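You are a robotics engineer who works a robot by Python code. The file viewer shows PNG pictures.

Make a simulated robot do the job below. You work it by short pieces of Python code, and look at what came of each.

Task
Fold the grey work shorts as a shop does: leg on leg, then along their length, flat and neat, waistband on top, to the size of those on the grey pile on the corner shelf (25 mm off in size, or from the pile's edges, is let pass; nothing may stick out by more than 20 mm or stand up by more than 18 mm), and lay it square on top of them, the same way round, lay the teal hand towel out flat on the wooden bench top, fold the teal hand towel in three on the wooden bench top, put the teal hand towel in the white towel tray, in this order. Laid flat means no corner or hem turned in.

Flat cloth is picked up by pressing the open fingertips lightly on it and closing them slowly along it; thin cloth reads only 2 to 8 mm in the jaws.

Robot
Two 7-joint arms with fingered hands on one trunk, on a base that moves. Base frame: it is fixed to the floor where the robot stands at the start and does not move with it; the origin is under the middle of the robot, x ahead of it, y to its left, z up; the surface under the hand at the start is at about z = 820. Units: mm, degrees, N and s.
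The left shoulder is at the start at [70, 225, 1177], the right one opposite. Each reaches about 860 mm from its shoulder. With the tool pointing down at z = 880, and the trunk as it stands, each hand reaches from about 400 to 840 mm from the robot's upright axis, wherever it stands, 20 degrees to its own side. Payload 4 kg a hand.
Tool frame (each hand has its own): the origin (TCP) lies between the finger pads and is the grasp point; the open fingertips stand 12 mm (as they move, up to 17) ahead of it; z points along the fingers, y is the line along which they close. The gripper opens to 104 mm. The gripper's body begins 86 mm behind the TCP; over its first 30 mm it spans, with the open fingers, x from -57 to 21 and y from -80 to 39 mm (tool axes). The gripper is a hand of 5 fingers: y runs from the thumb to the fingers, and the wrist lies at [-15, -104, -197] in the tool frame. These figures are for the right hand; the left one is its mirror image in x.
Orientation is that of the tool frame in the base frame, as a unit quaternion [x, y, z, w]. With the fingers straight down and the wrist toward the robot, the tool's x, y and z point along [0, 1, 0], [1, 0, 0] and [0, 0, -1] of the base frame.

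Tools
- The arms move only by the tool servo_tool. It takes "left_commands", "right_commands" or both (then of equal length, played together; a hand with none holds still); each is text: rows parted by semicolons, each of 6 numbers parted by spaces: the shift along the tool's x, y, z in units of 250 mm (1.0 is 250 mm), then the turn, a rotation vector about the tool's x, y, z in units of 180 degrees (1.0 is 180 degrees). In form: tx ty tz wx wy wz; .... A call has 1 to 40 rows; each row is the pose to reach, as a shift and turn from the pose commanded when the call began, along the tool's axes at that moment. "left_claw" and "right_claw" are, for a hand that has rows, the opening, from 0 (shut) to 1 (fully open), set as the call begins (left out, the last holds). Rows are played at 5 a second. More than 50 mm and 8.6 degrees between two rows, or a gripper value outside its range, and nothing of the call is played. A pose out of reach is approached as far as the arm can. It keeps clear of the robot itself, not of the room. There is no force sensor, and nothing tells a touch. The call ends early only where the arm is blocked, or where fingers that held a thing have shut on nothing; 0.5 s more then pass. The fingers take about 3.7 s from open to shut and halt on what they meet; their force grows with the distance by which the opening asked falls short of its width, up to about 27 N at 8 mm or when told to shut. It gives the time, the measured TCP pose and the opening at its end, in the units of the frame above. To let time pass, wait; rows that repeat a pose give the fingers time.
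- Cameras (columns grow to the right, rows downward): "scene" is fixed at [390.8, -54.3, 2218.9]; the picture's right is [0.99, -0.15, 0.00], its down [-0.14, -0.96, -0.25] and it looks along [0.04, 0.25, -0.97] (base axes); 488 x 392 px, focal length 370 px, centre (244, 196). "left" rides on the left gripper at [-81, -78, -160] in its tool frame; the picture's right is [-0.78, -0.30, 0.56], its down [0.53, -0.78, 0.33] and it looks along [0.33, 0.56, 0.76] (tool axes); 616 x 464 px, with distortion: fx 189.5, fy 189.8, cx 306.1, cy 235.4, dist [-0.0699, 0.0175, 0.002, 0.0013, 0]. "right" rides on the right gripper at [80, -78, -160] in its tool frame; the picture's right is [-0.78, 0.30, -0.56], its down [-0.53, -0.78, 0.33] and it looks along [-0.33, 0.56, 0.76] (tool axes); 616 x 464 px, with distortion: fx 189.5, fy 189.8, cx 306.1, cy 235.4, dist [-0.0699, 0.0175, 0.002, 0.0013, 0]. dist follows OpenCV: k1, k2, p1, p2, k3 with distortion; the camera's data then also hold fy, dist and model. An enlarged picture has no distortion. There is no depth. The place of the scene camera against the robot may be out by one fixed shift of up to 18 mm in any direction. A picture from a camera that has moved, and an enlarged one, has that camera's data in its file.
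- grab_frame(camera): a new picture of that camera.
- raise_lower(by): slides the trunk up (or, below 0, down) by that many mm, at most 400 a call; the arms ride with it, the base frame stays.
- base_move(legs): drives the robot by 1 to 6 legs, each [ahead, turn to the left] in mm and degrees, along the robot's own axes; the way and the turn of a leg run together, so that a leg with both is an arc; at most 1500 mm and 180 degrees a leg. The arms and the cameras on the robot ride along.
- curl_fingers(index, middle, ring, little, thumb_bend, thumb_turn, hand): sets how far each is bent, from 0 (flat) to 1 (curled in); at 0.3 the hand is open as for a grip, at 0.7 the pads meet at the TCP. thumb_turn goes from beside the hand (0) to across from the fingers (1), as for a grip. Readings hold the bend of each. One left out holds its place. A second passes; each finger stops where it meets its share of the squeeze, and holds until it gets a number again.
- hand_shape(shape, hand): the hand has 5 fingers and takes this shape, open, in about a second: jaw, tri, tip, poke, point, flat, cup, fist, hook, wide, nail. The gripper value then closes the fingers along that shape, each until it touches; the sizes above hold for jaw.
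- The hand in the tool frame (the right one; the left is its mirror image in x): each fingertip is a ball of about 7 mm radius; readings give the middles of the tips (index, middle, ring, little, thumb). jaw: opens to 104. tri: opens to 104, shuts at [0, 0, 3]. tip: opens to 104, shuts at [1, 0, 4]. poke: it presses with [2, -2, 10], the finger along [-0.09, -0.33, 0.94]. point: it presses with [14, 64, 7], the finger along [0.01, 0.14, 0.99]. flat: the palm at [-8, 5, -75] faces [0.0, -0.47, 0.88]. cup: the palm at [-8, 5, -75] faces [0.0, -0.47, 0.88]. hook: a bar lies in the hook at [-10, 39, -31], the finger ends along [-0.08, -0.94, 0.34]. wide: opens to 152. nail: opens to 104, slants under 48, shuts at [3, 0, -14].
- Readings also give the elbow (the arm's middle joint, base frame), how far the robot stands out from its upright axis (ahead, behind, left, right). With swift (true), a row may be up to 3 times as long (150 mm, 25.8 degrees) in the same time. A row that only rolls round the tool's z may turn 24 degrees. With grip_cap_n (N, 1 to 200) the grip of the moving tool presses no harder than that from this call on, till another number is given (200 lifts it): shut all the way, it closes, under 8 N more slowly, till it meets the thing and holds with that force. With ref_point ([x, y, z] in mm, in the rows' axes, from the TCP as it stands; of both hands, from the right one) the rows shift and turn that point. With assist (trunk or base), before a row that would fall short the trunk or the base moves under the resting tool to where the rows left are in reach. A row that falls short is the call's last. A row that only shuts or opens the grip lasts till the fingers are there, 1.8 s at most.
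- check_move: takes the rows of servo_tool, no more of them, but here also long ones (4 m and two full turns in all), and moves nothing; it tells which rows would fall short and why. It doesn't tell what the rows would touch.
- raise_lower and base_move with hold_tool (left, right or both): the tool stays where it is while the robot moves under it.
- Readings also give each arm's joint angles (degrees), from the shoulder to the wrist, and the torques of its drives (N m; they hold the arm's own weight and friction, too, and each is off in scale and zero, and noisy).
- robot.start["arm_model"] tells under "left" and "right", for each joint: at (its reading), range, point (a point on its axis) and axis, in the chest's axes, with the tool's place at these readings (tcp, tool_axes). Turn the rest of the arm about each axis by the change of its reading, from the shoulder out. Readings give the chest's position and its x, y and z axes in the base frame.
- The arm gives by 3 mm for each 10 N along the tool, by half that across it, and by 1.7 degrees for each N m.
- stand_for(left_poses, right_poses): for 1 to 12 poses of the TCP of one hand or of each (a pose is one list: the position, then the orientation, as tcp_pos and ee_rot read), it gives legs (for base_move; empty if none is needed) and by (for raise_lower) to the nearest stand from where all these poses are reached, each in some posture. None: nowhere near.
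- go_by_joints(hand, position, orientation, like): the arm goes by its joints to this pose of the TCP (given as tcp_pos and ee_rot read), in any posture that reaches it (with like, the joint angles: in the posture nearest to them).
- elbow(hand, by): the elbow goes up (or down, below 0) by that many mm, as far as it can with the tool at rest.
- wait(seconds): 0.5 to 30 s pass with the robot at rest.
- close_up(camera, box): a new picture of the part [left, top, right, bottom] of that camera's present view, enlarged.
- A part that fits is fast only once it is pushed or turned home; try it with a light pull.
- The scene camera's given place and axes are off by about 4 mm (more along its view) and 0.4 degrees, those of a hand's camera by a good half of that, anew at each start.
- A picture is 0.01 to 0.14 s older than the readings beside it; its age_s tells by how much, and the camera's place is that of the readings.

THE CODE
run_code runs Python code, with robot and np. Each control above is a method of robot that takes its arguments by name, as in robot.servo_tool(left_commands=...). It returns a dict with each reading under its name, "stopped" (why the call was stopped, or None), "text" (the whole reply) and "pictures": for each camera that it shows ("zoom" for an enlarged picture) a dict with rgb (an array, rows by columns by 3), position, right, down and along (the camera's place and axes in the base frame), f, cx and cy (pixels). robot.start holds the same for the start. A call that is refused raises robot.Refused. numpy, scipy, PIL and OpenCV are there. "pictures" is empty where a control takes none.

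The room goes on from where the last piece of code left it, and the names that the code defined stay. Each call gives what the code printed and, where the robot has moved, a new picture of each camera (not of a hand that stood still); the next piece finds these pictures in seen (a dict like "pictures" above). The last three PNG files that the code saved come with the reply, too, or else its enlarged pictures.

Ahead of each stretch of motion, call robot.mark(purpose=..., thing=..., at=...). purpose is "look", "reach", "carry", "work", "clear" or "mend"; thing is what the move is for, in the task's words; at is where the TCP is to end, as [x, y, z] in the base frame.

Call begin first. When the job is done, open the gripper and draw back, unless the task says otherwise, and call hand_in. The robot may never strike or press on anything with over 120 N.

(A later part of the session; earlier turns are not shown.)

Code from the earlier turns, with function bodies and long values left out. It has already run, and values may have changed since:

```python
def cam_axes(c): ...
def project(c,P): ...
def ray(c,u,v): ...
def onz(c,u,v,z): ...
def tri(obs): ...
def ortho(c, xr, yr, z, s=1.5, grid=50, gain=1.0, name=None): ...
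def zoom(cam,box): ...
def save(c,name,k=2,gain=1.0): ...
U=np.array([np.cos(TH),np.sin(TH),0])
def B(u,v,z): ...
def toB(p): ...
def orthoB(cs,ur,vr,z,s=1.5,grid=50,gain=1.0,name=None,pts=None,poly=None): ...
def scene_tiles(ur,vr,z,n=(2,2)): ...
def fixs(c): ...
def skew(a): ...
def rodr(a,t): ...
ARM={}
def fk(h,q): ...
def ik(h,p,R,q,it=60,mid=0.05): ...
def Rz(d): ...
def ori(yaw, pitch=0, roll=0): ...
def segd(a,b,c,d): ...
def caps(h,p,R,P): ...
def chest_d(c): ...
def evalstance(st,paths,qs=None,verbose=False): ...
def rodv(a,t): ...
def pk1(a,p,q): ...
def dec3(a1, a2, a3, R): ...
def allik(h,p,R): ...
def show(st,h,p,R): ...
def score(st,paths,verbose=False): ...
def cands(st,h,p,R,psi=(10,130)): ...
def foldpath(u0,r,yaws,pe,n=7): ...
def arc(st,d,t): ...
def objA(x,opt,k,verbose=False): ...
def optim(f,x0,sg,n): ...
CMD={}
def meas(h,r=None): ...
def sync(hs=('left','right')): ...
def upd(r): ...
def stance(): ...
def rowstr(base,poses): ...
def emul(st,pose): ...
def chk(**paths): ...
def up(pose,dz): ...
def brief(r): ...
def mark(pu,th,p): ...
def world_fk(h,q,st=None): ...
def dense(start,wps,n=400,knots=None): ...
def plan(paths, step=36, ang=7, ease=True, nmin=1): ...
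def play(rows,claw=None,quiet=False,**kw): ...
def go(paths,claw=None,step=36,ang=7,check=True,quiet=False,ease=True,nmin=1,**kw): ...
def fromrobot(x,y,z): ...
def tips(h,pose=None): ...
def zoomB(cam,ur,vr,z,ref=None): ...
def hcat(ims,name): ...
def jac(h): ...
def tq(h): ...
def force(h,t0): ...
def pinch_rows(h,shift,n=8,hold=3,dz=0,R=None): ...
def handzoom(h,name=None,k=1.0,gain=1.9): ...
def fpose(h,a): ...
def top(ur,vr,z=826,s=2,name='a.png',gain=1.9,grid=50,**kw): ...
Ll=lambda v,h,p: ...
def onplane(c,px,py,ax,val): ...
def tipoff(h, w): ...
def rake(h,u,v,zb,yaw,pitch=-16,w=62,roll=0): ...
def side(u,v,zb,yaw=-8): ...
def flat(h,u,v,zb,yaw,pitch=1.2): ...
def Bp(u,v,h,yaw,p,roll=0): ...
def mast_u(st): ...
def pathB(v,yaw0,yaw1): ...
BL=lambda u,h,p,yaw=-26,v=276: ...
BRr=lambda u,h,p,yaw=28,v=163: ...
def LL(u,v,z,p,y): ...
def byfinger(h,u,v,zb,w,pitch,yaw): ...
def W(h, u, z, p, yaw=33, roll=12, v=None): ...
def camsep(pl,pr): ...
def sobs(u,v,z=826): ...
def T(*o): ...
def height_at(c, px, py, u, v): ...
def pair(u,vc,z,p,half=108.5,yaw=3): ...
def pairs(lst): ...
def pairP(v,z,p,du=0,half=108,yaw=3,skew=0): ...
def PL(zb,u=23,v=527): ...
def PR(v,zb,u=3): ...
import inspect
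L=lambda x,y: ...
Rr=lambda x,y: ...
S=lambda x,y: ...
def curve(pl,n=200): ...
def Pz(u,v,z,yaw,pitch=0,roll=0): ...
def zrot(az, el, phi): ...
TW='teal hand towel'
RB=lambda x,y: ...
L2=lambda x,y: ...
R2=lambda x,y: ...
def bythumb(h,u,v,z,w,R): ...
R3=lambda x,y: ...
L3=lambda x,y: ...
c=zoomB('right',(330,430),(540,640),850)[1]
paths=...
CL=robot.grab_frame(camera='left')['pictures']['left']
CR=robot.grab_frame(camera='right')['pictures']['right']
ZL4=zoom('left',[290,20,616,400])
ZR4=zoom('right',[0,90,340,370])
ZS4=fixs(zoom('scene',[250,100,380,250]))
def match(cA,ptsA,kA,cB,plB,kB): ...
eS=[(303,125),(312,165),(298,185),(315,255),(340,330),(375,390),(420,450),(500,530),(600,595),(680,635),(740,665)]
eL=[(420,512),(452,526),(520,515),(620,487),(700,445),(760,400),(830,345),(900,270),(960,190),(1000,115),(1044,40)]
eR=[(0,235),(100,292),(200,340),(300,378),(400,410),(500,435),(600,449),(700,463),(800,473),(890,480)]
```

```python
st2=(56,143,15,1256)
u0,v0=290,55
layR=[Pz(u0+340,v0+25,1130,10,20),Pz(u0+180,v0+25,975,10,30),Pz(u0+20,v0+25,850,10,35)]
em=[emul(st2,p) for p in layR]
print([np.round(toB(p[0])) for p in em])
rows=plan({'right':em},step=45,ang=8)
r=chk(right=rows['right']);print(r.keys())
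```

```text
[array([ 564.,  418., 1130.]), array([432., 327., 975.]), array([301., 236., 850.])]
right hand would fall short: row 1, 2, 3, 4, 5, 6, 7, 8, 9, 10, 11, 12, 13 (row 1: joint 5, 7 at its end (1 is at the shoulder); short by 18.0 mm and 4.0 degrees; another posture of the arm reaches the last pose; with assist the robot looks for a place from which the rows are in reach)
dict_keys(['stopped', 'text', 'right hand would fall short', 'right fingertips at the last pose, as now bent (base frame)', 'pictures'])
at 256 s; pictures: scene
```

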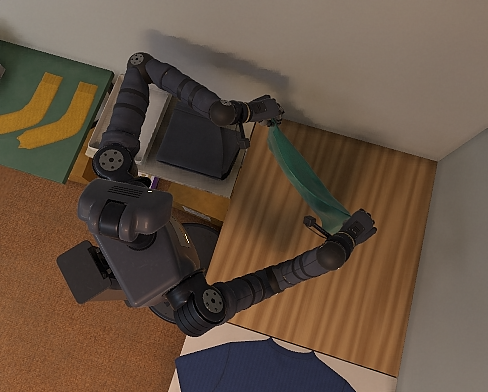

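```python
st2=(-44,134,5,1256)
u0,v0=285,40;Wd=280;Dg=430
def lay(u0,v0,yl=-15,yr=12):
    return {'left':[Pz(u0+345,v0+25+Dg,1130,yl,20),Pz(u0+185,v0+25+Dg,975,yl,30),Pz(u0+22,v0+25+Dg,850,yl,35)],'right':[Pz(u0+345,v0+25,1130,yr,20),Pz(u0+185,v0+25,975,yr,30),Pz(u0+22,v0+25,850,yr,35)]}
for st in [(-44,134,5,1256),(-42,126,10,1256),(-62,122,10,1256),(-60,112,15,1256)]:
    print(st,round(score(st,lay(u0,v0))))
score(st2,lay(u0,v0),True)
def unemul(st,pose):
    s0=stance();Rb=Rz(st[2]-25);Rc=Rz(s0[2]-25);p,R=pose
    return Rb@Rc.T@(p-B(s0[0],s0[1],s0[3]))+B(st[0],st[1],st[3]),Rb@Rc.T@R
a0={h:toB(unemul(st2,CMD[h])[0]) for h in CMD};print(a0)
def ok(h,rows):
    r=robot.check_move(**{h+'_commands':rowstr(CMD[h],rows)});t=r['text']
    return 'every row is in reach' in t,t.split('\n')[0][:150]
L_=lay(u0,v0)['right'];tail=[emul(st2,p) for p in L_]
p0=a0['right'];p1=toB(L_[0][0])
for ym,pm in [(55,50),(55,58),(65,50),(65,58),(75,55),(75,45),(65,42)]:
    f=lambda t,y,p:emul(st2,(B(*(p0+(p1-p0)*t)),ori(y,p)))
    w=[f(.3,ym-12,pm-14),f(.55,ym,pm),f(.75,ym-25,pm+1),f(.92,15,pm-8)]
    rows=plan({'right':w+[(tail[0][0],emul(st2,Pz(0,0,0,12,32))[1])]},step=36,ang=7.5)['right']
    print(ym,pm,len(rows),ok('right',rows+tail[1:]))
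```

```text
(-44, 134, 5, 1256) 14
(-42, 126, 10, 1256) 11
(-62, 122, 10, 1256) 14
(-60, 112, 15, 1256) 11
0 left 61 66 [ 68.  52. -52.  83.  69. -51.   5.]
0 right 43 72 [ 76.  37. -67. 101.  36. -71.  54.]
  arms 270
1 left 30 12 [  5.  14.  23. 114.  50. -66. -33.]
1 right 14 12 [  0.  11. -22. 130. -12. -62.  21.]
  arms 280
2 left 29 36 [-30.   7.  31. 115.  85. -48. -72.]
2 right 16 66 [  39.   40. -118.  126.  -50.  -95.  107.]
  arms 283
{'left': array([ 499.73886175,  323.3703951 , 1139.6       ]), 'right': array([ 555.37432629,  -68.71339069, 1139.6       ])}
55 50 16 (False, 'right hand would fall short: row 14, 15, 16, 17, 18 (row 14: joint 5, 7 at its end (1 is at the shoulder); short by 9.0 mm and 6.0 degrees; another po')
55 58 17 (False, "right hand would fall short: row 14, 15, 16, 17, 18, 19 (row 14: the arm would meet the robot's body; short by 5.0 mm and 4.0 degrees; another posture")
65 50 18 (False, 'right hand would fall short: row 16, 17, 18, 19, 20 (row 16: joint 5, 7 at its end (1 is at the shoulder); short by 7.0 mm and 6.0 degrees; another po')
65 58 20 (False, "right hand would fall short: row 17, 18, 19, 20, 21, 22 (row 17: the arm would meet the robot's body; short by 4.0 mm and 4.0 degrees; another posture")
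75 55 21 (False, 'right hand would fall short: row 19, 20, 21, 22, 23 (row 19: joint 5 at its end (1 is at the shoulder); short by 7.0 mm and 8.0 degrees; another postu')
75 45 20 (False, 'right hand would fall short: row 19, 20, 21, 22 (row 19: joint 5, 7 at its end (1 is at the shoulder); short by 12.0 mm and 9.0 degrees; another postu')
65 42 17 (False, 'right hand would fall short: row 16, 17, 18, 19 (row 16: joint 5, 7 at its end (1 is at the shoulder); short by 11.0 mm and 7.0 degrees; another postu')
at 256 s; pictures: scene
```

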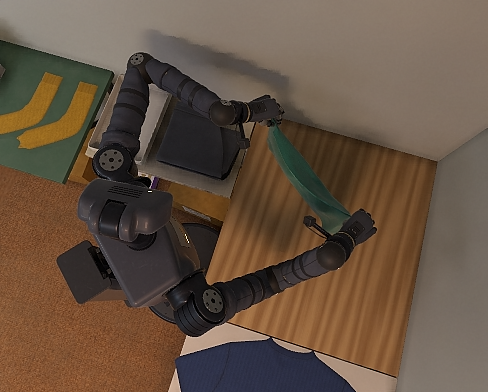

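```python
import time,itertools
res=[];t0=time.time()
for (ym,pm,pe,ye,du,dz) in itertools.product([45,65],[55,68,80],[0],[5],[0,70,120],[0,-50]):
    f=lambda t,y,p,k=1:emul(st2,(B(*(p0+(p1-p0)*t+k*np.array([du,0,dz]))),ori(y,p)))
    w=[f(.3,ym-8,pm*0.6+4,.6),f(.55,ym,pm),f(.75,(ym+ye)/2,pm+2),f(.92,ye,pm-12,.7)]
    rows=plan({'right':w+[(tail[0][0],emul(st2,Pz(0,0,0,12,32))[1])]},step=40,ang=8)['right']
    o=ok('right',rows+tail[1:]);print(ym,pm,du,dz,len(rows),o[0],o[1][28:125])
print(time.time()-t0)
```

```text
45 55 0 0 15 False  row 12, 13, 14, 15, 16, 17 (row 12: joint 5 at its end (1 is at the shoulder); short by 10.0 mm 
45 55 0 -50 15 False  row 12, 13, 14, 15, 16, 17 (row 12: the arm would meet the robot's body; short by 10.0 mm and 9.
45 55 70 0 15 False  row 12, 13, 14, 15, 16, 17 (row 12: joint 5 at its end (1 is at the shoulder); short by 9.0 mm a
45 55 70 -50 15 False  row 12, 13, 14, 15, 16, 17 (row 12: joint 5 at its end (1 is at the shoulder); short by 10.0 mm 
45 55 120 0 15 False  row 11, 12, 13, 14, 15, 16, 17 (row 11: joint 5 at its end (1 is at the shoulder); short by 4.0 
45 55 120 -50 16 False  row 12, 13, 14, 15, 16, 17, 18 (row 12: joint 5 at its end (1 is at the shoulder); short by 6.0 
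45 68 0 0 18 False  row 13, 14, 15, 16, 17, 18, 19, 20 (row 13: the arm would meet the robot's body; short by 8.0 mm
45 68 0 -50 18 False  row 13, 14, 15, 16, 17, 18, 19, 20 (row 13: the arm would meet the robot's body; short by 9.0 mm
45 68 70 0 18 False  row 13, 14, 15, 16, 17, 18, 19, 20 (row 13: the arm would meet the robot's body; short by 4.0 mm
45 68 70 -50 18 False  row 13, 14, 15, 16, 17, 18, 19, 20 (row 13: the arm would meet the robot's body; short by 4.0 mm
45 68 120 0 18 False  row 14, 15, 16, 17, 18, 19, 20 (row 14: the arm would meet the robot's body; short by 12.0 mm an
45 68 120 -50 18 False  row 14, 15, 16, 17, 18, 19, 20 (row 14: the arm would meet the robot's body; short by 15.0 mm an
45 80 0 0 20 True 
45 80 0 -50 20 True 
45 80 70 0 20 True 
45 80 70 -50 20 True 
45 80 120 0 20 True 
45 80 120 -50 20 True 
65 55 0 0 20 False  row 17, 18, 19, 20, 21, 22 (row 17: joint 5 at its end (1 is at the shoulder); short by 8.0 mm a
65 55 0 -50 20 False  row 17, 18, 19, 20, 21, 22 (row 17: joint 5 at its end (1 is at the shoulder); short by 8.0 mm a
65 55 70 0 20 False  row 17, 18, 19, 20, 21, 22 (row 17: joint 5 at its end (1 is at the shoulder); short by 7.0 mm a
65 55 70 -50 20 False  row 17, 18, 19, 20, 21, 22 (row 17: joint 5 at its end (1 is at the shoulder); short by 8.0 mm a
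65 55 120 0 20 False  row 16, 17, 18, 19, 20, 21, 22 (row 16: joint 5 at its end (1 is at the shoulder); short by 4.0 
65 55 120 -50 20 False  row 16, 17, 18, 19, 20, 21, 22 (row 16: joint 5 at its end (1 is at the shoulder); short by 4.0 
65 68 0 0 22 False  row 17, 18, 19, 20, 21, 22, 23, 24 (row 17: the arm would meet the robot's body; short by 4.0 mm
65 68 0 -50 22 False  row 17, 18, 19, 20, 21, 22, 23, 24 (row 17: the arm would meet the robot's body; short by 3.0 mm
65 68 70 0 22 False  row 18, 19, 20, 21, 22, 23, 24 (row 18: the arm would meet the robot's body; short by 7.0 mm and
65 68 70 -50 22 False  row 18, 19, 20, 21, 22, 23, 24 (row 18: the arm would meet the robot's body; short by 10.0 mm an
65 68 120 0 22 False  row 18, 19, 20, 21, 22, 23, 24 (row 18: the arm would meet the robot's body; short by 9.0 mm and
65 68 120 -50 22 False  row 18, 19, 20, 21, 22, 23, 24 (row 18: the arm would meet the robot's body; short by 11.0 mm an
65 80 0 0 25 True 
65 80 0 -50 25 True 
65 80 70 0 25 True 
65 80 70 -50 25 True 
65 80 120 0 25 False  row 19, 20, 21, 22, 23, 24, 25, 26, 27 (row 19: the arm would meet the robot's body; short by 4.
65 80 120 -50 25 True 
6.521482229232788
at 256 s; pictures: scene
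```

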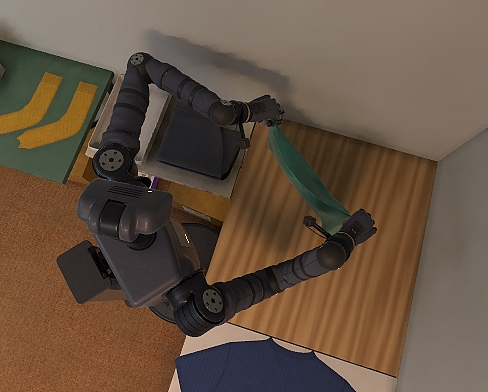

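```python
mark('carry',TW,B(560,-60,1140))
r=upd(robot.base_move(legs=[[0,-44],[-102,0]]));brief(r)
r=upd(robot.wait(seconds=0.5));sync();brief(r);print(stance())
```

```text
t 259.2 stopped None stance [ -47.6  132.9    5.7 1256.5]
  left [ 494.2  328.7 1141.7] dcmd [ 184.2 -331.3    1.7] w 0.0 q [83.2, 52.1, -75.4, 124.8, 41.4, -72.1, 64.6] elb [ 193.  633. 1236.]
  right [ 554.2  -62.7 1141.2] dcmd [ -70.8 -482.7    1.2] w 0.0 q [37.6, 6.7, 9.0, 119.9, -163.3, 101.9, 172.5] elb [ 265. -104. 1009.]
t 259.7 stopped None stance [ -46.1  133.1    5.7 1256.4]
  left [ 495.6  328.8 1140.9] dcmd [0. 0. 0.] w 0.0 q [83.2, 52.1, -75.4, 124.8, 41.4, -72.1, 64.6] elb [ 193.  633. 1236.]
  right [ 555.6  -62.6 1140.2] dcmd [0. 0. 0.] w 0.0 q [37.6, 6.7, 9.0, 119.9, -163.3, 101.9, 172.5] elb [ 265. -104. 1009.]
(np.float64(-46.067355557840564), np.float64(133.1016857590748), np.float64(5.677236978464986), np.float64(1256.4))
at 260 s; pictures: scene, right, left
```

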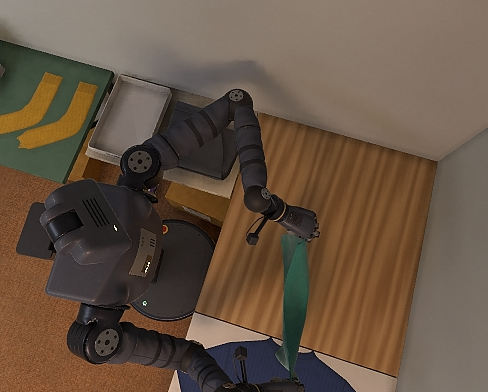

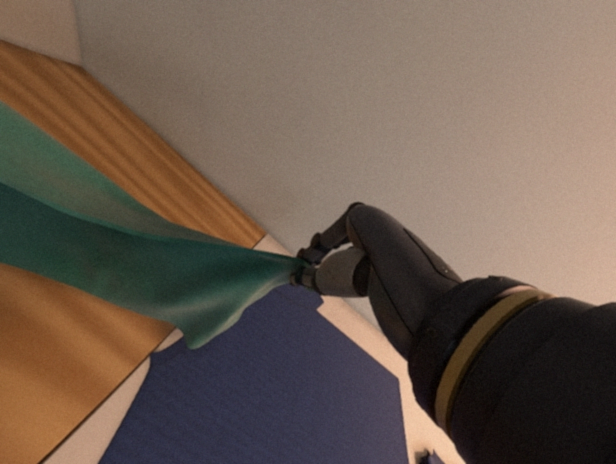

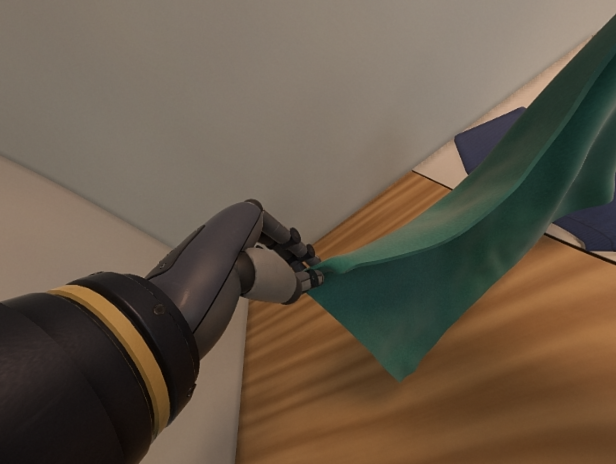

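```python
u0,v0=285,45;Dg=425
L_=lay(u0,v0)
pr0=toB(CMD['right'][0]);pl0=toB(CMD['left'][0]);pr1=np.array([640,70,1130.]);pl1=np.array([640,495,1130.])
best=None
for ym,pm in [(38,74),(45,74),(38,77),(45,77),(45,80),(45,83)]:
    fr=lambda t,y,p:(B(*(pr0+(pr1-pr0)*t)),ori(y,p))
    fl=lambda t,y,p,d:(B(*(pl0+(pl1-pl0)*t+[0,d,0])),ori(y,p))
    paths={'right':[fr(.3,ym-8,pm*.6+4),fr(.55,ym,pm),fr(.75,(ym+5)/2,pm+2),fr(.92,7,pm-12),fr(1,10,32)],
           'left':[fl(.3,-8,24,-3),fl(.55,-10,28,-6),fl(.75,-12,30,-8),fl(.92,-14,30,-8),fl(1,-15,30,0)]}
    rows=plan(paths,step=40,ang=8)
    o=ok('right',rows['right']+L_['right'][1:]);print(ym,pm,len(rows['right']),o)
    if o[0] and best is None: best=rows
rows=best
print([round(np.linalg.norm(a[0]-b[0])) for a,b in zip(rows['left'],rows['right'])])
r=chk(left=rows['left']+L_['left'][1:],right=rows['right']+L_['right'][1:])
```

```text
38 74 17 (False, "right hand would fall short: row 12, 13, 14, 15, 16, 17, 18, 19 (row 12: the arm would meet the robot's body; short by 4.0 mm and 3.0 degrees; another")
45 74 19 (False, "right hand would fall short: row 13, 14, 15, 16, 17, 18, 19, 20, 21 (row 13: the arm would meet the robot's body; short by 3.0 mm and 2.0 degrees; ano")
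38 77 18 (False, "right hand would fall short: row 12, 13, 14, 15, 16, 17, 18, 19, 20 (row 12: the arm would meet the robot's body; short by 7.0 mm and 4.0 degrees; ano")
45 77 19 (False, "right hand would fall short: row 13, 14, 15, 16, 17, 18, 19, 20, 21 (row 13: the arm would meet the robot's body; short by 3.0 mm and 2.0 degrees; ano")
45 80 20 (True, 'every row is in reach')
45 83 21 (True, 'every row is in reach')
[396, 397, 398, 399, 400, 401, 402, 403, 404, 406, 407, 409, 411, 413, 415, 418, 420, 422, 424, 425]
every row is in reach
at 264 s; pictures: scene
```

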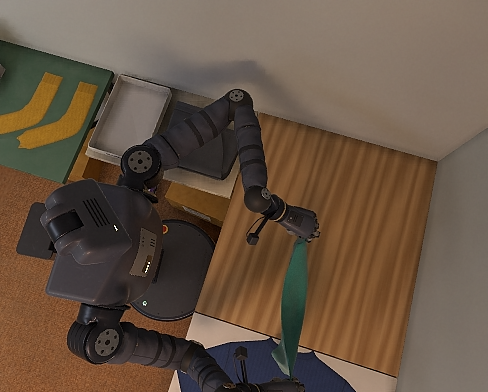

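```python
rows=plan(paths,step=40,ang=8)
mark('carry',TW,B(640,70,1130))
r=play(rows)
ZL4=zoom('left',[290,20,616,420]);ZR4=zoom('right',[0,90,340,400])
save(ZL4,'l.png',1.5,2.0);save(ZR4,'r.png',1.5,2.0)
top((480,800),(-40,620),z=1100,s=1.6,name='t.png')
```

```text
t 268.8 stopped None stance [ -45.3  133.1    5.7 1256.4]
  left [ 641.5  494.6 1129.3] dcmd [ 1.5 -0.4 -0.7] w 0.0 q [82.6, 57.7, -80.6, 84.6, 74.2, -26.3, 12.5] elb [ 166.  650. 1235.]
  right [ 640.6   69.8 1129.7] dcmd [ 0.6 -0.2 -0.3] w 0.0 q [49.4, 24.6, -36.8, 105.2, 10.0, -72.6, 38.7] elb [ 300. -186. 1070.]
at 269 s; pictures: scene, right, left, l.png, r.png, t.png
```

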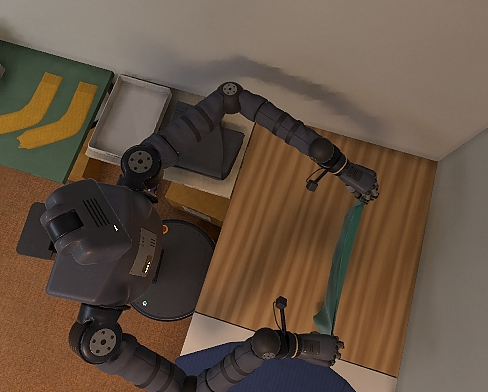

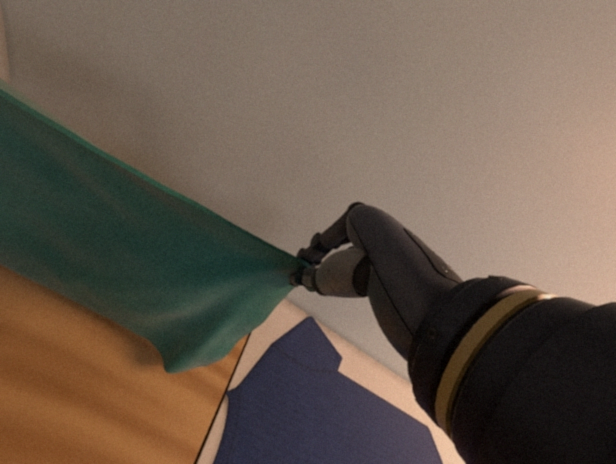

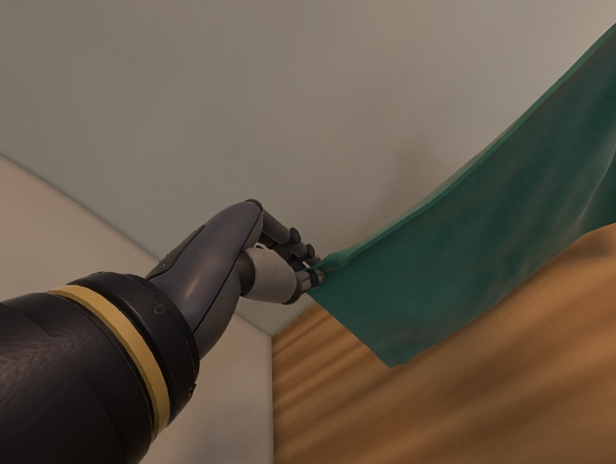

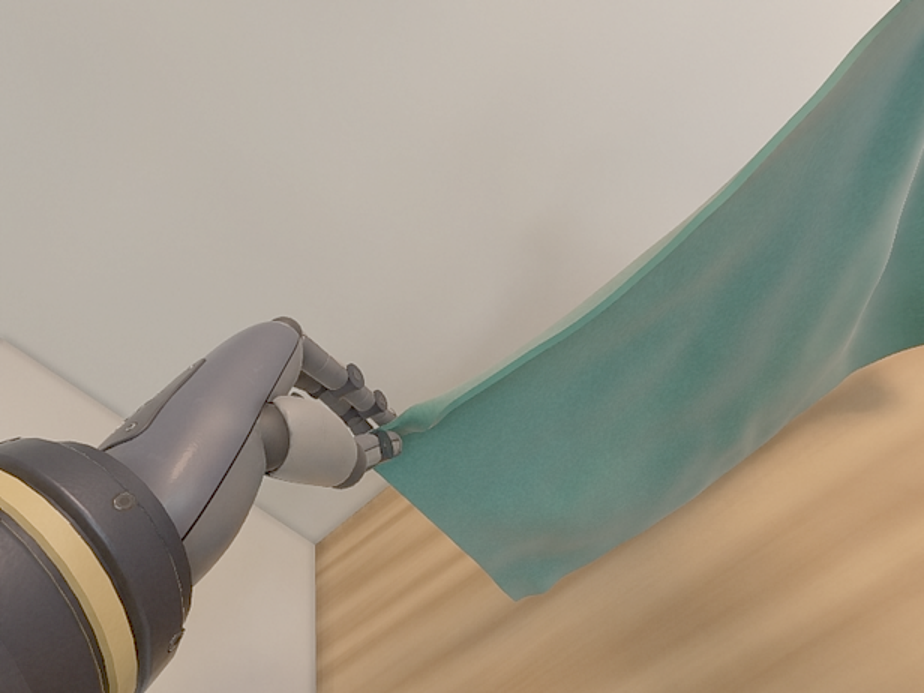

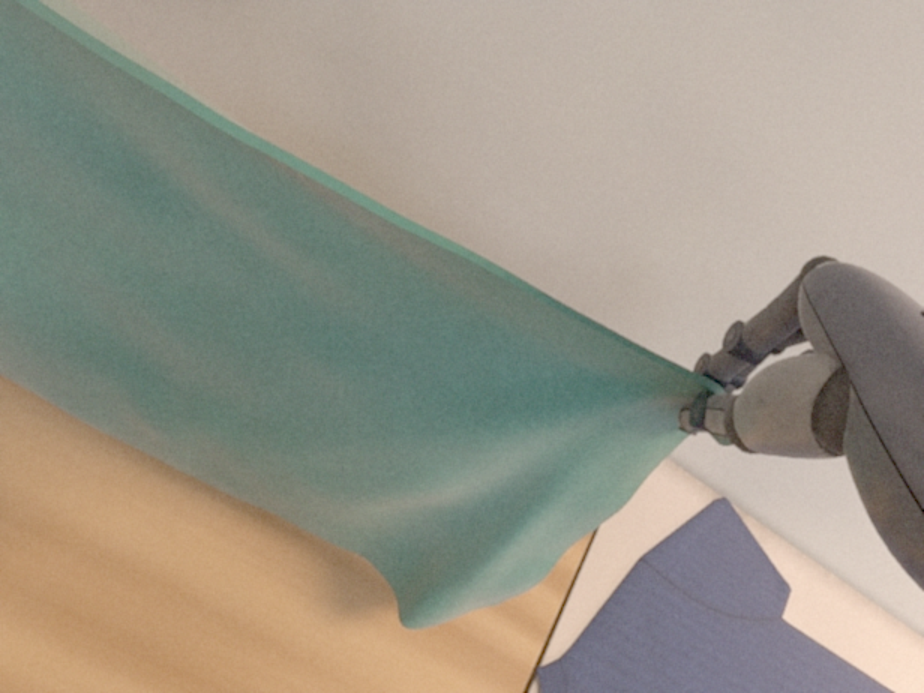

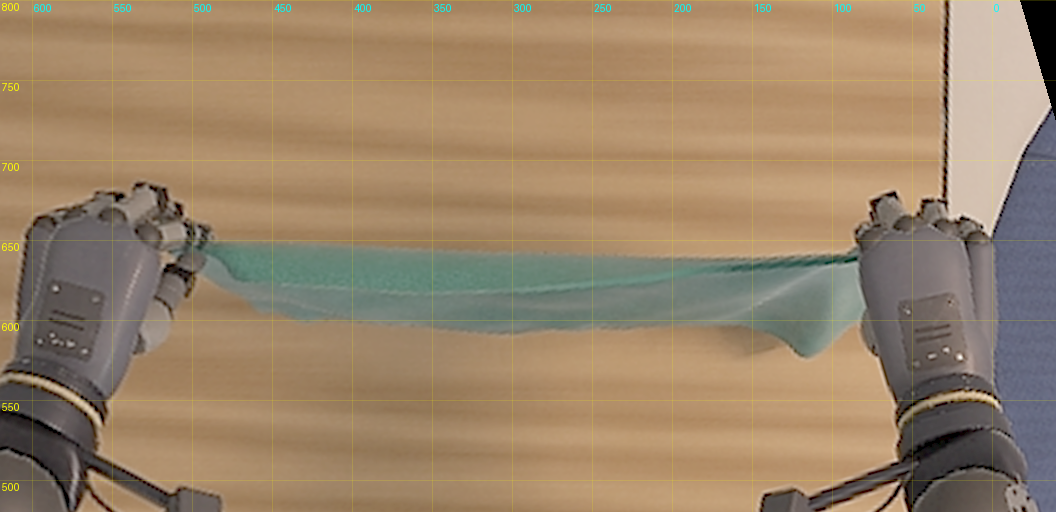

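```python
ims=[]
ZC={}
for h in ('left','right'):
    c0=robot.grab_frame(camera=h)['pictures'][h]
    uv=project(c0,np.array([B(620,100,900)]))[0];print(uv)
    s=45 if h=='left' else 60
    c=zoom(h,[int(max(0,uv[0]-s*1.33)),int(uv[1]-s),int(min(616,uv[0]+s*1.33)),int(uv[1]+s)]);ZC[h]=c;save(c,h+'.png',1.4,2.2)
c=zoomB('scene',(540,720),(20,260),880)[1];ZC['scene']=c;save(c,'s.png',1.8,2.0)
print(toB(onplane(ZL4,517/1.5,602/1.5,U,645)) if False else '')
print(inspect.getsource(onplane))
```

```text
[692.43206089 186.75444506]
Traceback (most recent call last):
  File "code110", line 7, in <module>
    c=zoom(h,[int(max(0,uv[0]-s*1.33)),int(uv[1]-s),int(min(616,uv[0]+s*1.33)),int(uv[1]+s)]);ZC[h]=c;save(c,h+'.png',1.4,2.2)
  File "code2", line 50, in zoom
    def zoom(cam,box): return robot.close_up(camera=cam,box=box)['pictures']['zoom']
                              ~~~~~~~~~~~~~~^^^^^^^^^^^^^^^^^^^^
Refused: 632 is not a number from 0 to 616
at 269 s; pictures: none, as the robot has not moved
```

```python
c=zoom('right',[130,270,290,390]);ZC['right']=c;save(c,'right.png',1.6,2.2)
c=zoomB('scene',(540,720),(20,260),880)[1];ZC['scene']=c;save(c,'s.png',1.8,2.0)
c=zoomB('scene',(540,720),(380,620),880)[1];ZC['scene2']=c;save(c,'s2.png',1.8,2.0)
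```

```text
at 269 s; pictures: right.png, s.png, s2.png
```

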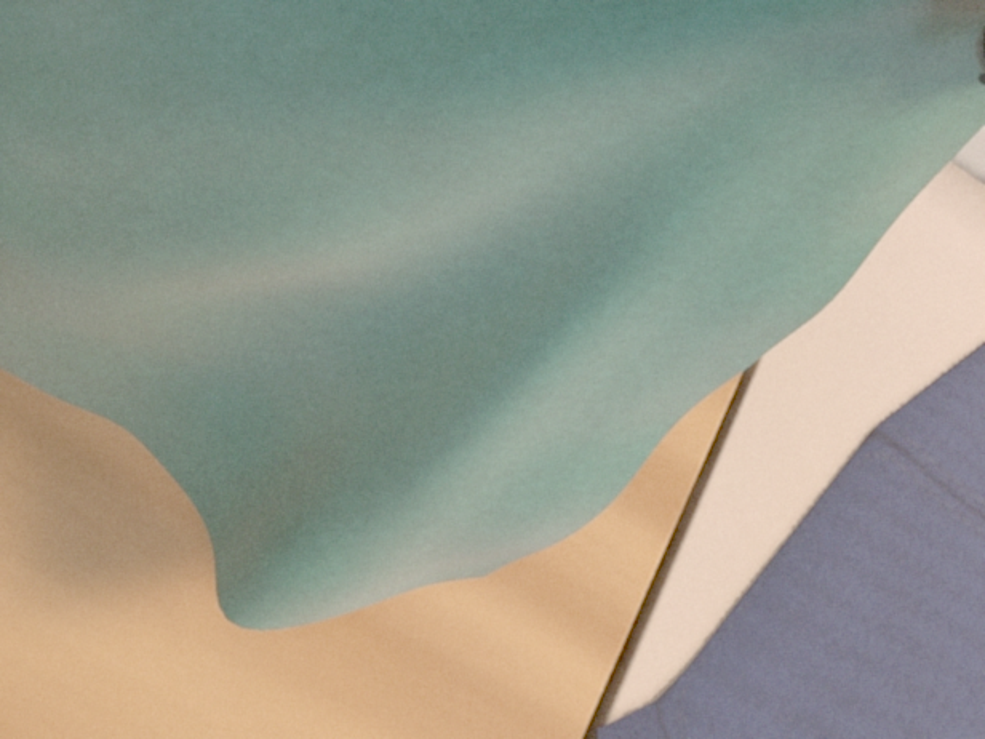

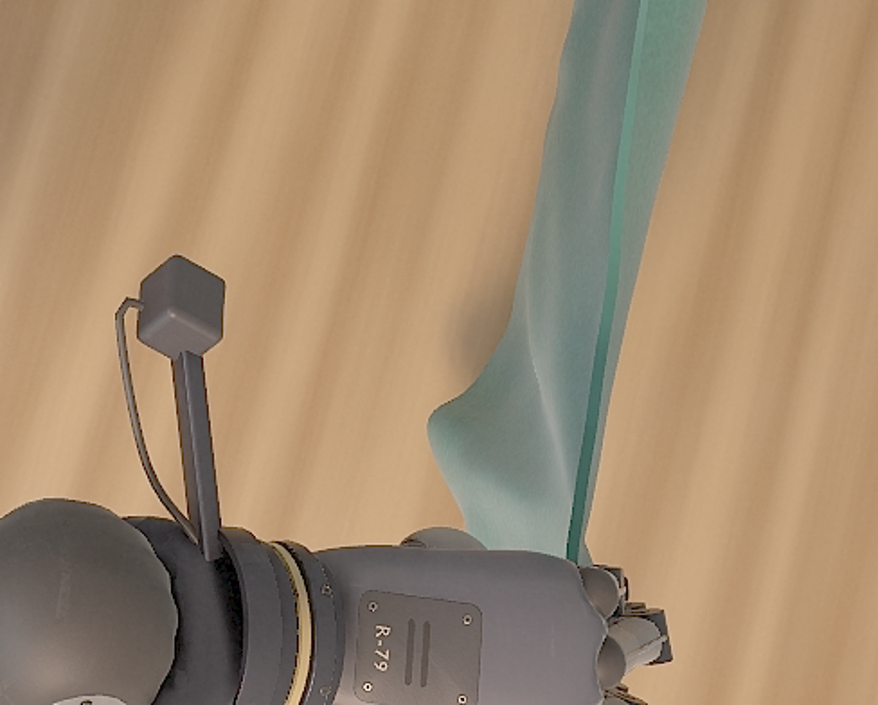

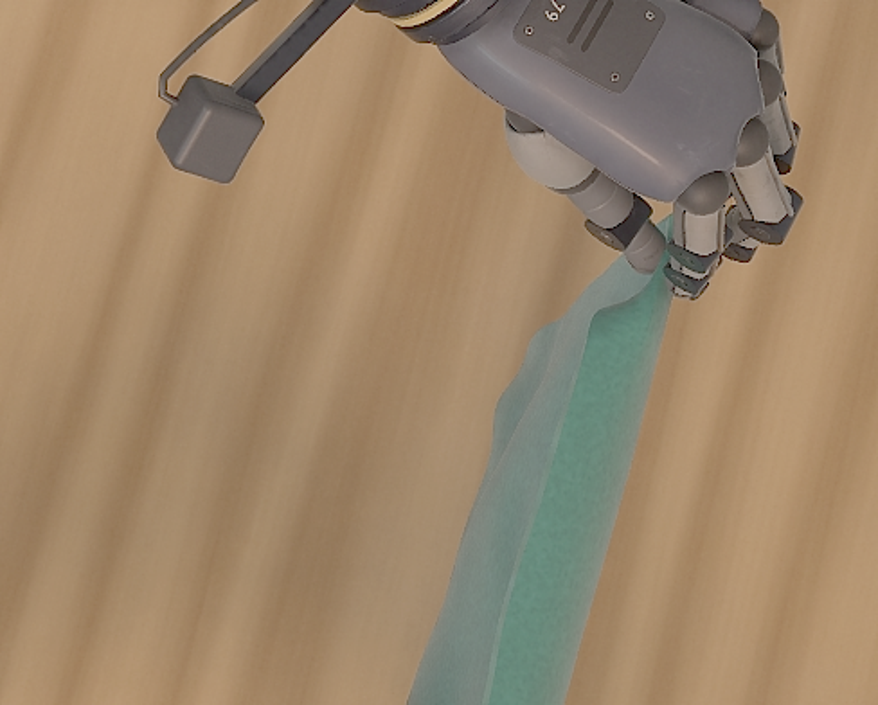

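```python
vr,vl=70,500
paths={'right':[Pz(595,vr,1078,8,32),Pz(465,vr,965,8,32),Pz(360,vr,895,8,33),Pz(303,vr,872,8,34)],
       'left':[Pz(595,vl-2,1078,-10,30,-8),Pz(465,vl,965,-7,30,-14),Pz(360,vl+1,895,-6,30,-15),Pz(303,vl+1,872,-6,30,-15)]}
score(stance(),paths,True)
p,R=paths['left'][-1];print('left wrist',toB(p+R@np.array([15,-104,-197])))
mark('work',TW,paths['right'][-1][0])
r=go(paths,step=24,ang=6)
top((200,700),(-20,620),z=826,s=1.7,name='t.png')
hcat([handzoom('left'),handzoom('right')],'h.png')
```

```text
0 right 30 18 [ 29.   9. -21. 114.  -5. -73.  23.]
0 left 51 24 [ 33.  29.   1.  93.  52. -62. -12.]
  arms 277
1 right 15 12 [ -2.  12. -27. 129. -22. -60.  30.]
1 left 35 12 [  5.  14.  25. 109.  58. -67. -29.]
  arms 290
2 right 13 30 [ -3.  36. -57. 131. -48. -68.  72.]
2 left 30 18 [-13.   7.  35. 114.  70. -65. -45.]
  arms 260
3 right 5 54 [  33.   39. -110.  130.  -50.  -99.  100.]
3 left 28 30 [-25.   7.  36. 116.  79. -60. -52.]
  arms 254
left wrist [127.57890544 585.2744007  981.43155382]
t 274.5 stopped None stance [ -45.6  133.2    5.7 1256.1]
  left [304.4 501.2 871.7] dcmd [ 1.4  0.2 -0.3] w 0.0 q [-49.0, 59.4, 8.8, 115.6, 6.7, 6.7, 54.2] elb [-138.  636. 1133.]
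  right [303.2  70.3 871.8] dcmd [ 0.2  0.3 -0.2] w 0.0 q [-13.8, 35.4, -58.9, 130.2, -62.2, -65.3, 77.7] elb [   8. -266.  983.]
at 275 s; pictures: scene, right, left, t.png, h.png
```

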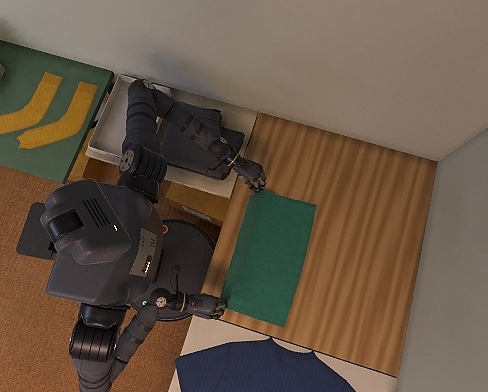

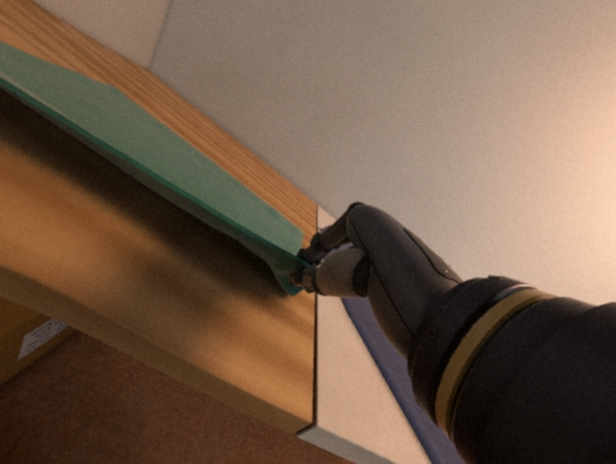

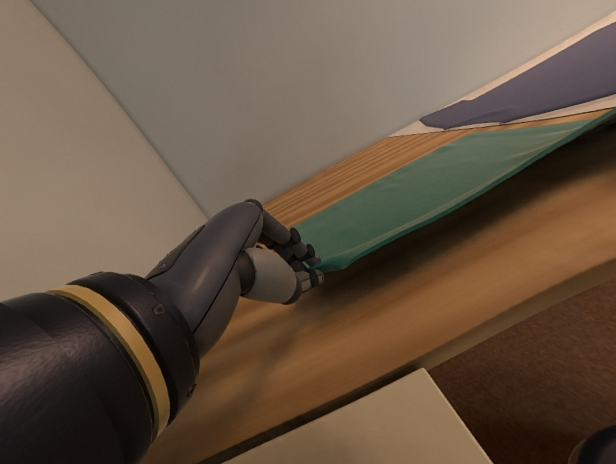

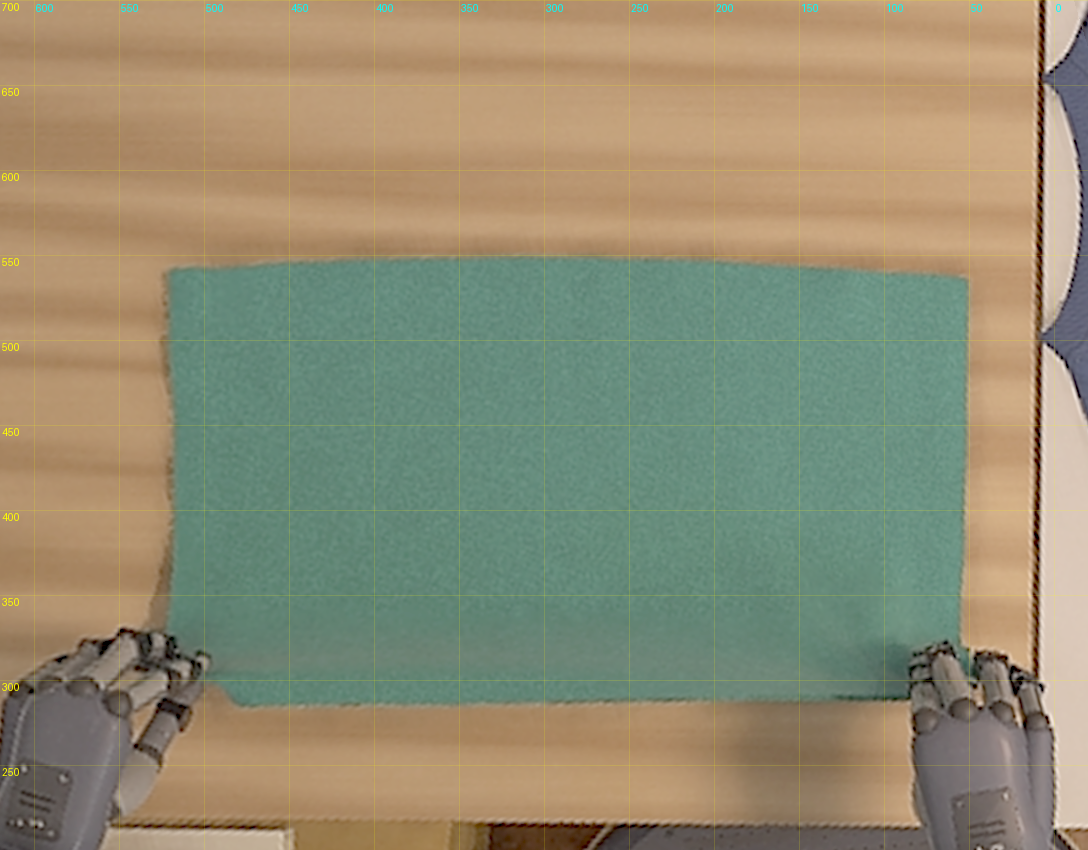

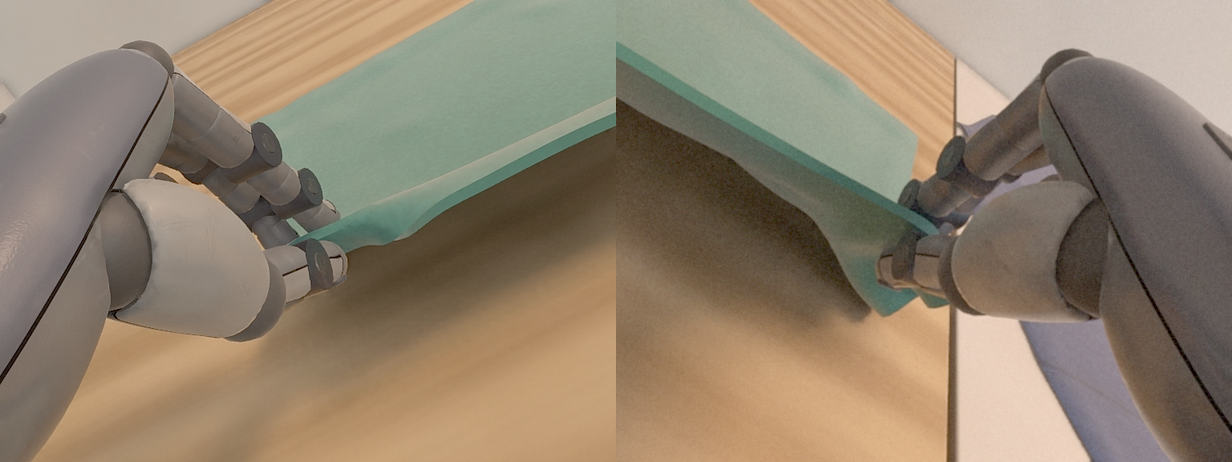

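```python
dn={'right':[Pz(288,70,847,9,34)],'left':[Pz(289,502,847,-8,31,-13)]}
def shifted(P,dy): return (P[0]+P[1][:,1]*dy,P[1])
op={h:shifted(dn[h][0],15) for h in dn}
out={'right':[(op['right'][0]+B(-22,-30,0),ori(12,32)),(op['right'][0]+B(-25,-50,45),ori(20,24))],
     'left':[(op['left'][0]+B(-28,26,0),ori(-12,30,-10)),(op['left'][0]+B(-32,42,45),ori(-22,22,-4))]}
rows=plan(dn,step=12)
r=chk(**{h:rows[h]+[op[h]]+out[h] for h in dn})
for P in [dn['left'][0]]+out['left']: print('left wrist',toB(P[0]+P[1]@np.array([15,-104,-197])))
if 'every row' in r['text']:
    r=play(rows)
    mark('clear',TW,out['right'][-1][0])
    r=play({h:[shifted(dn[h][0],15*k/6) for k in (1,2,3,4,5,6,6)] for h in dn},claw={'left':36/104,'right':36/104})
    hcat([handzoom('left'),handzoom('right')],'h0.png')
    r=go(out,step=12,ang=4)
    top((200,620),(-20,620),z=826,s=1.7,name='t.png')
    hcat([handzoom('left'),handzoom('right')],'h.png')
```

```text
right hand would fall short: row 7 (row 7: joint 4 at its end (1 is at the shoulder); short by 5.0 mm and 1.0 degrees; the last pose is in reach with the trunk moved by 50.0 mm; with assist the robot looks for a place from which the rows are in reach)
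left wrist [112.74481239 586.28110764 955.07776708]
left wrist [102.20769235 612.74434628 968.48491592]
left wrist [ 123.1862303   632.3789328  1042.00660968]
at 275 s; pictures: scene
```

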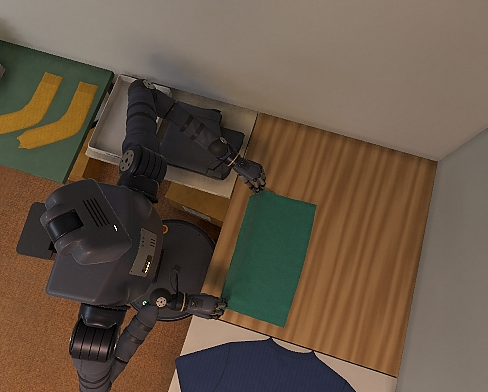

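```python
out={'right':[(op['right'][0]+B(-22,-30,0),ori(12,32)),(op['right'][0]+B(-12,-58,22),ori(20,31))],
     'left':[(op['left'][0]+B(-28,26,0),ori(-12,30,-10)),(op['left'][0]+B(-26,46,30),ori(-22,25,-5))]}
r=chk(**{h:rows[h]+[op[h]]+out[h] for h in dn})
if 'every row' in r['text']:
    r=play(rows)
    mark('clear',TW,out['right'][-1][0])
    r=play({h:[shifted(dn[h][0],15*k/6) for k in (1,2,3,4,5,6,6)] for h in dn},claw={'left':36/104,'right':36/104})
    hcat([handzoom('left'),handzoom('right')],'h0.png')
    r=go(out,step=12,ang=4)
    top((200,620),(-20,620),z=826,s=1.7,name='t.png')
    hcat([handzoom('left'),handzoom('right')],'h.png')
```

```text
every row is in reach
t 275.7 stopped None stance [ -45.8  133.1    5.7 1256.1]
  left [290.4 501.3 847.1] dcmd [ 1.4 -0.7  0.1] w 0.0 q [-47.9, 56.0, 6.0, 112.2, 4.2, 10.6, 51.0] elb [-147.  625. 1119.]
  right [288.   69.8 847.1] dcmd [-0.  -0.2  0.1] w 0.0 q [-15.9, 35.5, -60.0, 126.1, -67.3, -63.7, 82.6] elb [  -2. -267.  985.]
t 277.3 stopped None stance [ -45.6  133.2    5.7 1256.1]
  left [303.2 499.7 855.3] dcmd [ 1.5 -0.5  0.6] w 37.2 q [-46.0, 57.6, 5.2, 113.0, 5.0, 8.6, 51.9] elb [-138.  631. 1120.]
  right [300.7  72.3 855. ] dcmd [ 0.5  0.3 -0.4] w 35.3 q [-14.4, 34.9, -59.0, 127.0, -64.4, -63.6, 80.0] elb [   4. -264.  982.]
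t 279.4 stopped None stance [ -45.7  133.     5.7 1256.3]
  left [276.9 545.5 885.2] dcmd [ 1.2 -0.7  0.5] w 37.2 q [-66.8, 67.1, 27.3, 113.1, -16.9, 16.8, 74.6] elb [-131.  659. 1193.]
  right [289.   14.1 877.4] dcmd [0.8 0.1 0. ] w 35.3 q [-15.7, 57.2, -55.8, 136.9, -56.7, -53.8, 86.9] elb [  32. -355. 1068.]
at 279 s; pictures: scene, right, left, h0.png, t.png, h.png
```

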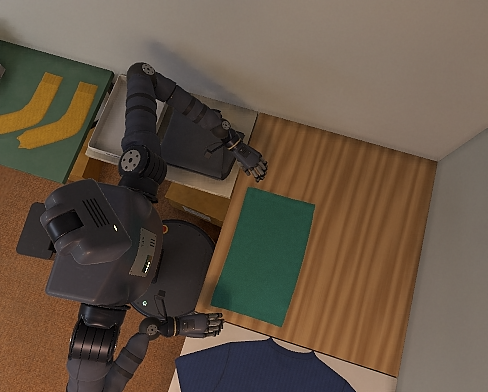

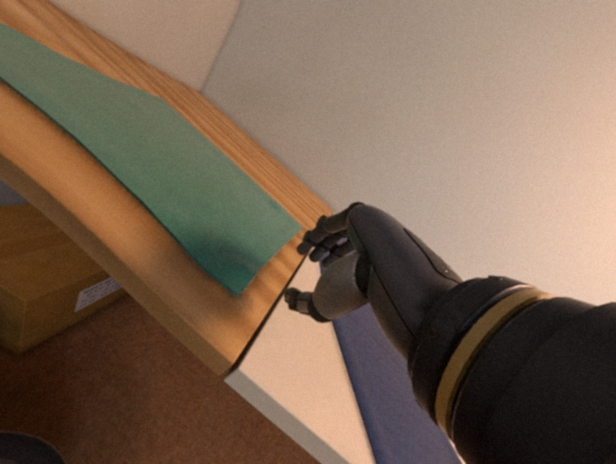

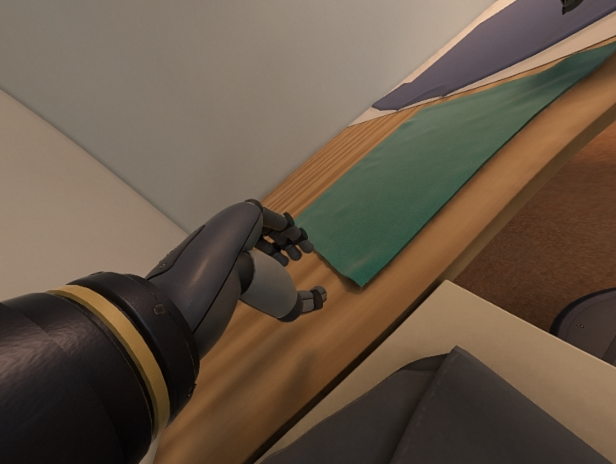

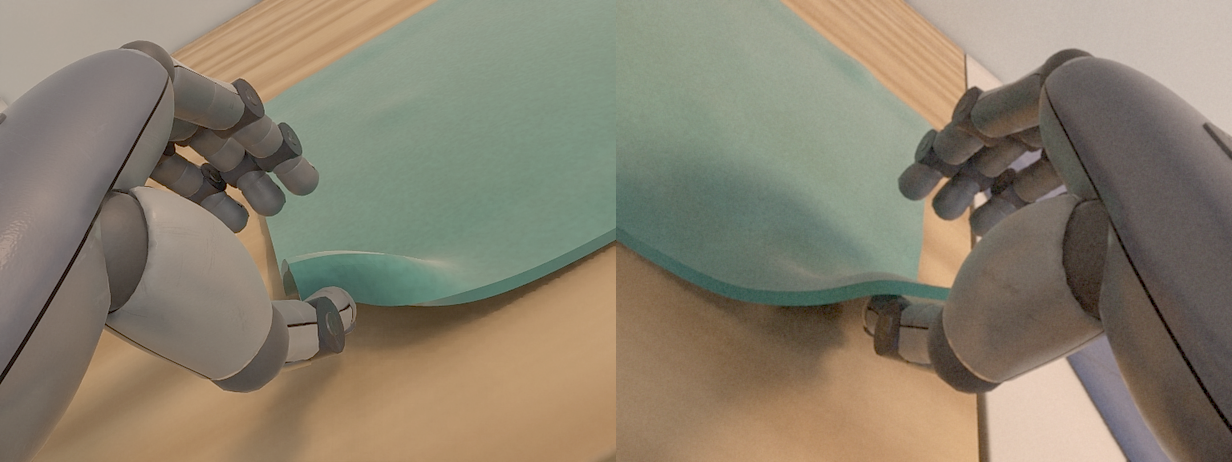

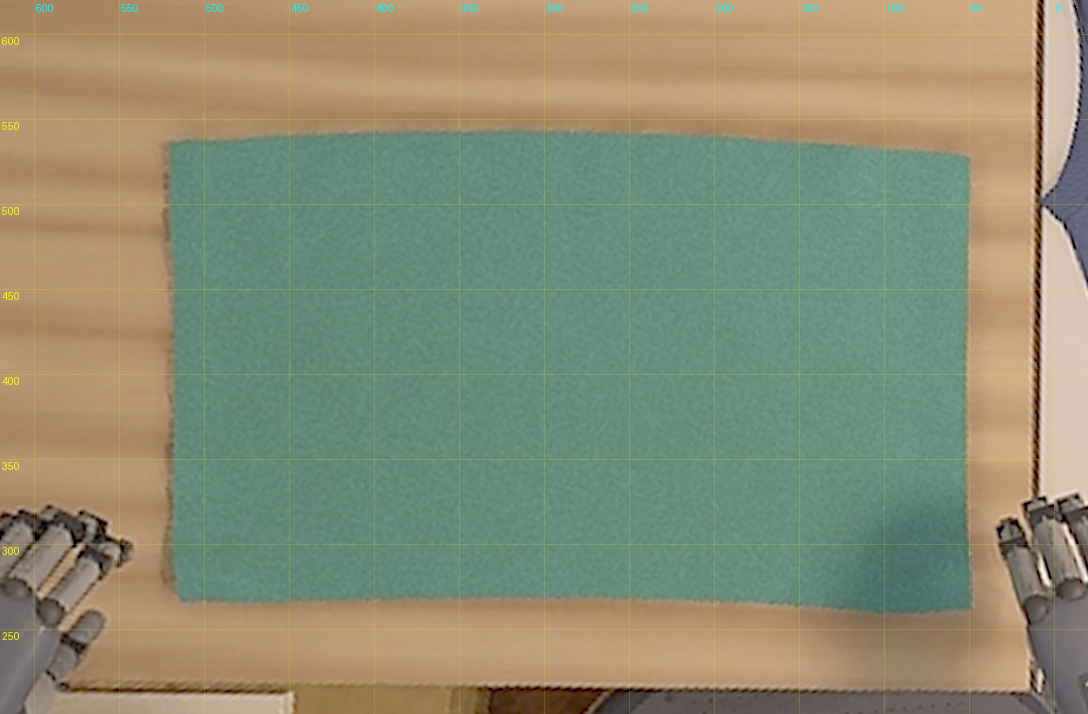

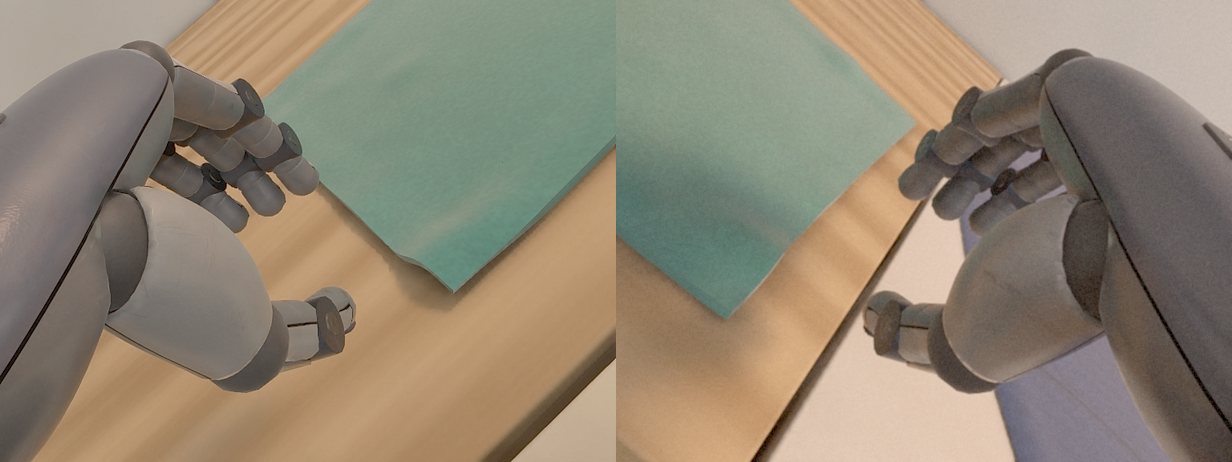

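```python
un,uf=287,512
fR={'left':[Pz(un,60,833,-90),Pz(un,200,935,-90,12),Pz(un,315,850,-90,35),Pz(un,360,880,-90,30)],'right':[Pz(uf,60,833,90),Pz(uf,200,935,90,-12),Pz(uf,315,850,90,-35),Pz(uf,360,880,90,-30)]}
fL={'left':[Pz(un,510,833,-90),Pz(un,366,940,-90,-12),Pz(un,243,855,-90,-35),Pz(un,200,885,-90,-30)],'right':[Pz(uf,510,833,90),Pz(uf,366,940,90,12),Pz(uf,243,855,90,35),Pz(uf,200,885,90,30)]}
out=[]
for u in (-20,10,40,70):
    for hd in (5,12,20,28):
        for zc in (1200,1256):
            st=(u,133+(u+46)*0.1,hd,zc);out.append((st,round(score(st,fR)),round(score(st,fL))))
for o in sorted(out,key=lambda o:-min(o[1],o[2]))[:8]: print(o)
print('R');[print(o) for o in sorted(out,key=lambda o:-o[1])[:4]]
print('L');[print(o) for o in sorted(out,key=lambda o:-o[2])[:4]]
```

```text
((-20, 135.6, 28, 1200), 19, 22)
((10, 138.6, 28, 1256), 18, 24)
((10, 138.6, 28, 1200), 16, 22)
((10, 138.6, 20, 1200), 16, 14)
((-20, 135.6, 28, 1256), 20, 11)
((40, 141.6, 20, 1256), 8, 12)
((40, 141.6, 20, 1200), 7, 9)
((40, 141.6, 28, 1256), 5, 12)
R
((-20, 135.6, 20, 1200), 22, 2)
((-20, 135.6, 20, 1256), 21, -99)
((10, 138.6, 20, 1256), 21, 4)
((-20, 135.6, 28, 1256), 20, 11)
L
((10, 138.6, 28, 1256), 18, 24)
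((-20, 135.6, 28, 1200), 19, 22)
((10, 138.6, 28, 1200), 16, 22)
((10, 138.6, 20, 1200), 16, 14)
at 279 s; pictures: none, as the robot has not moved
```

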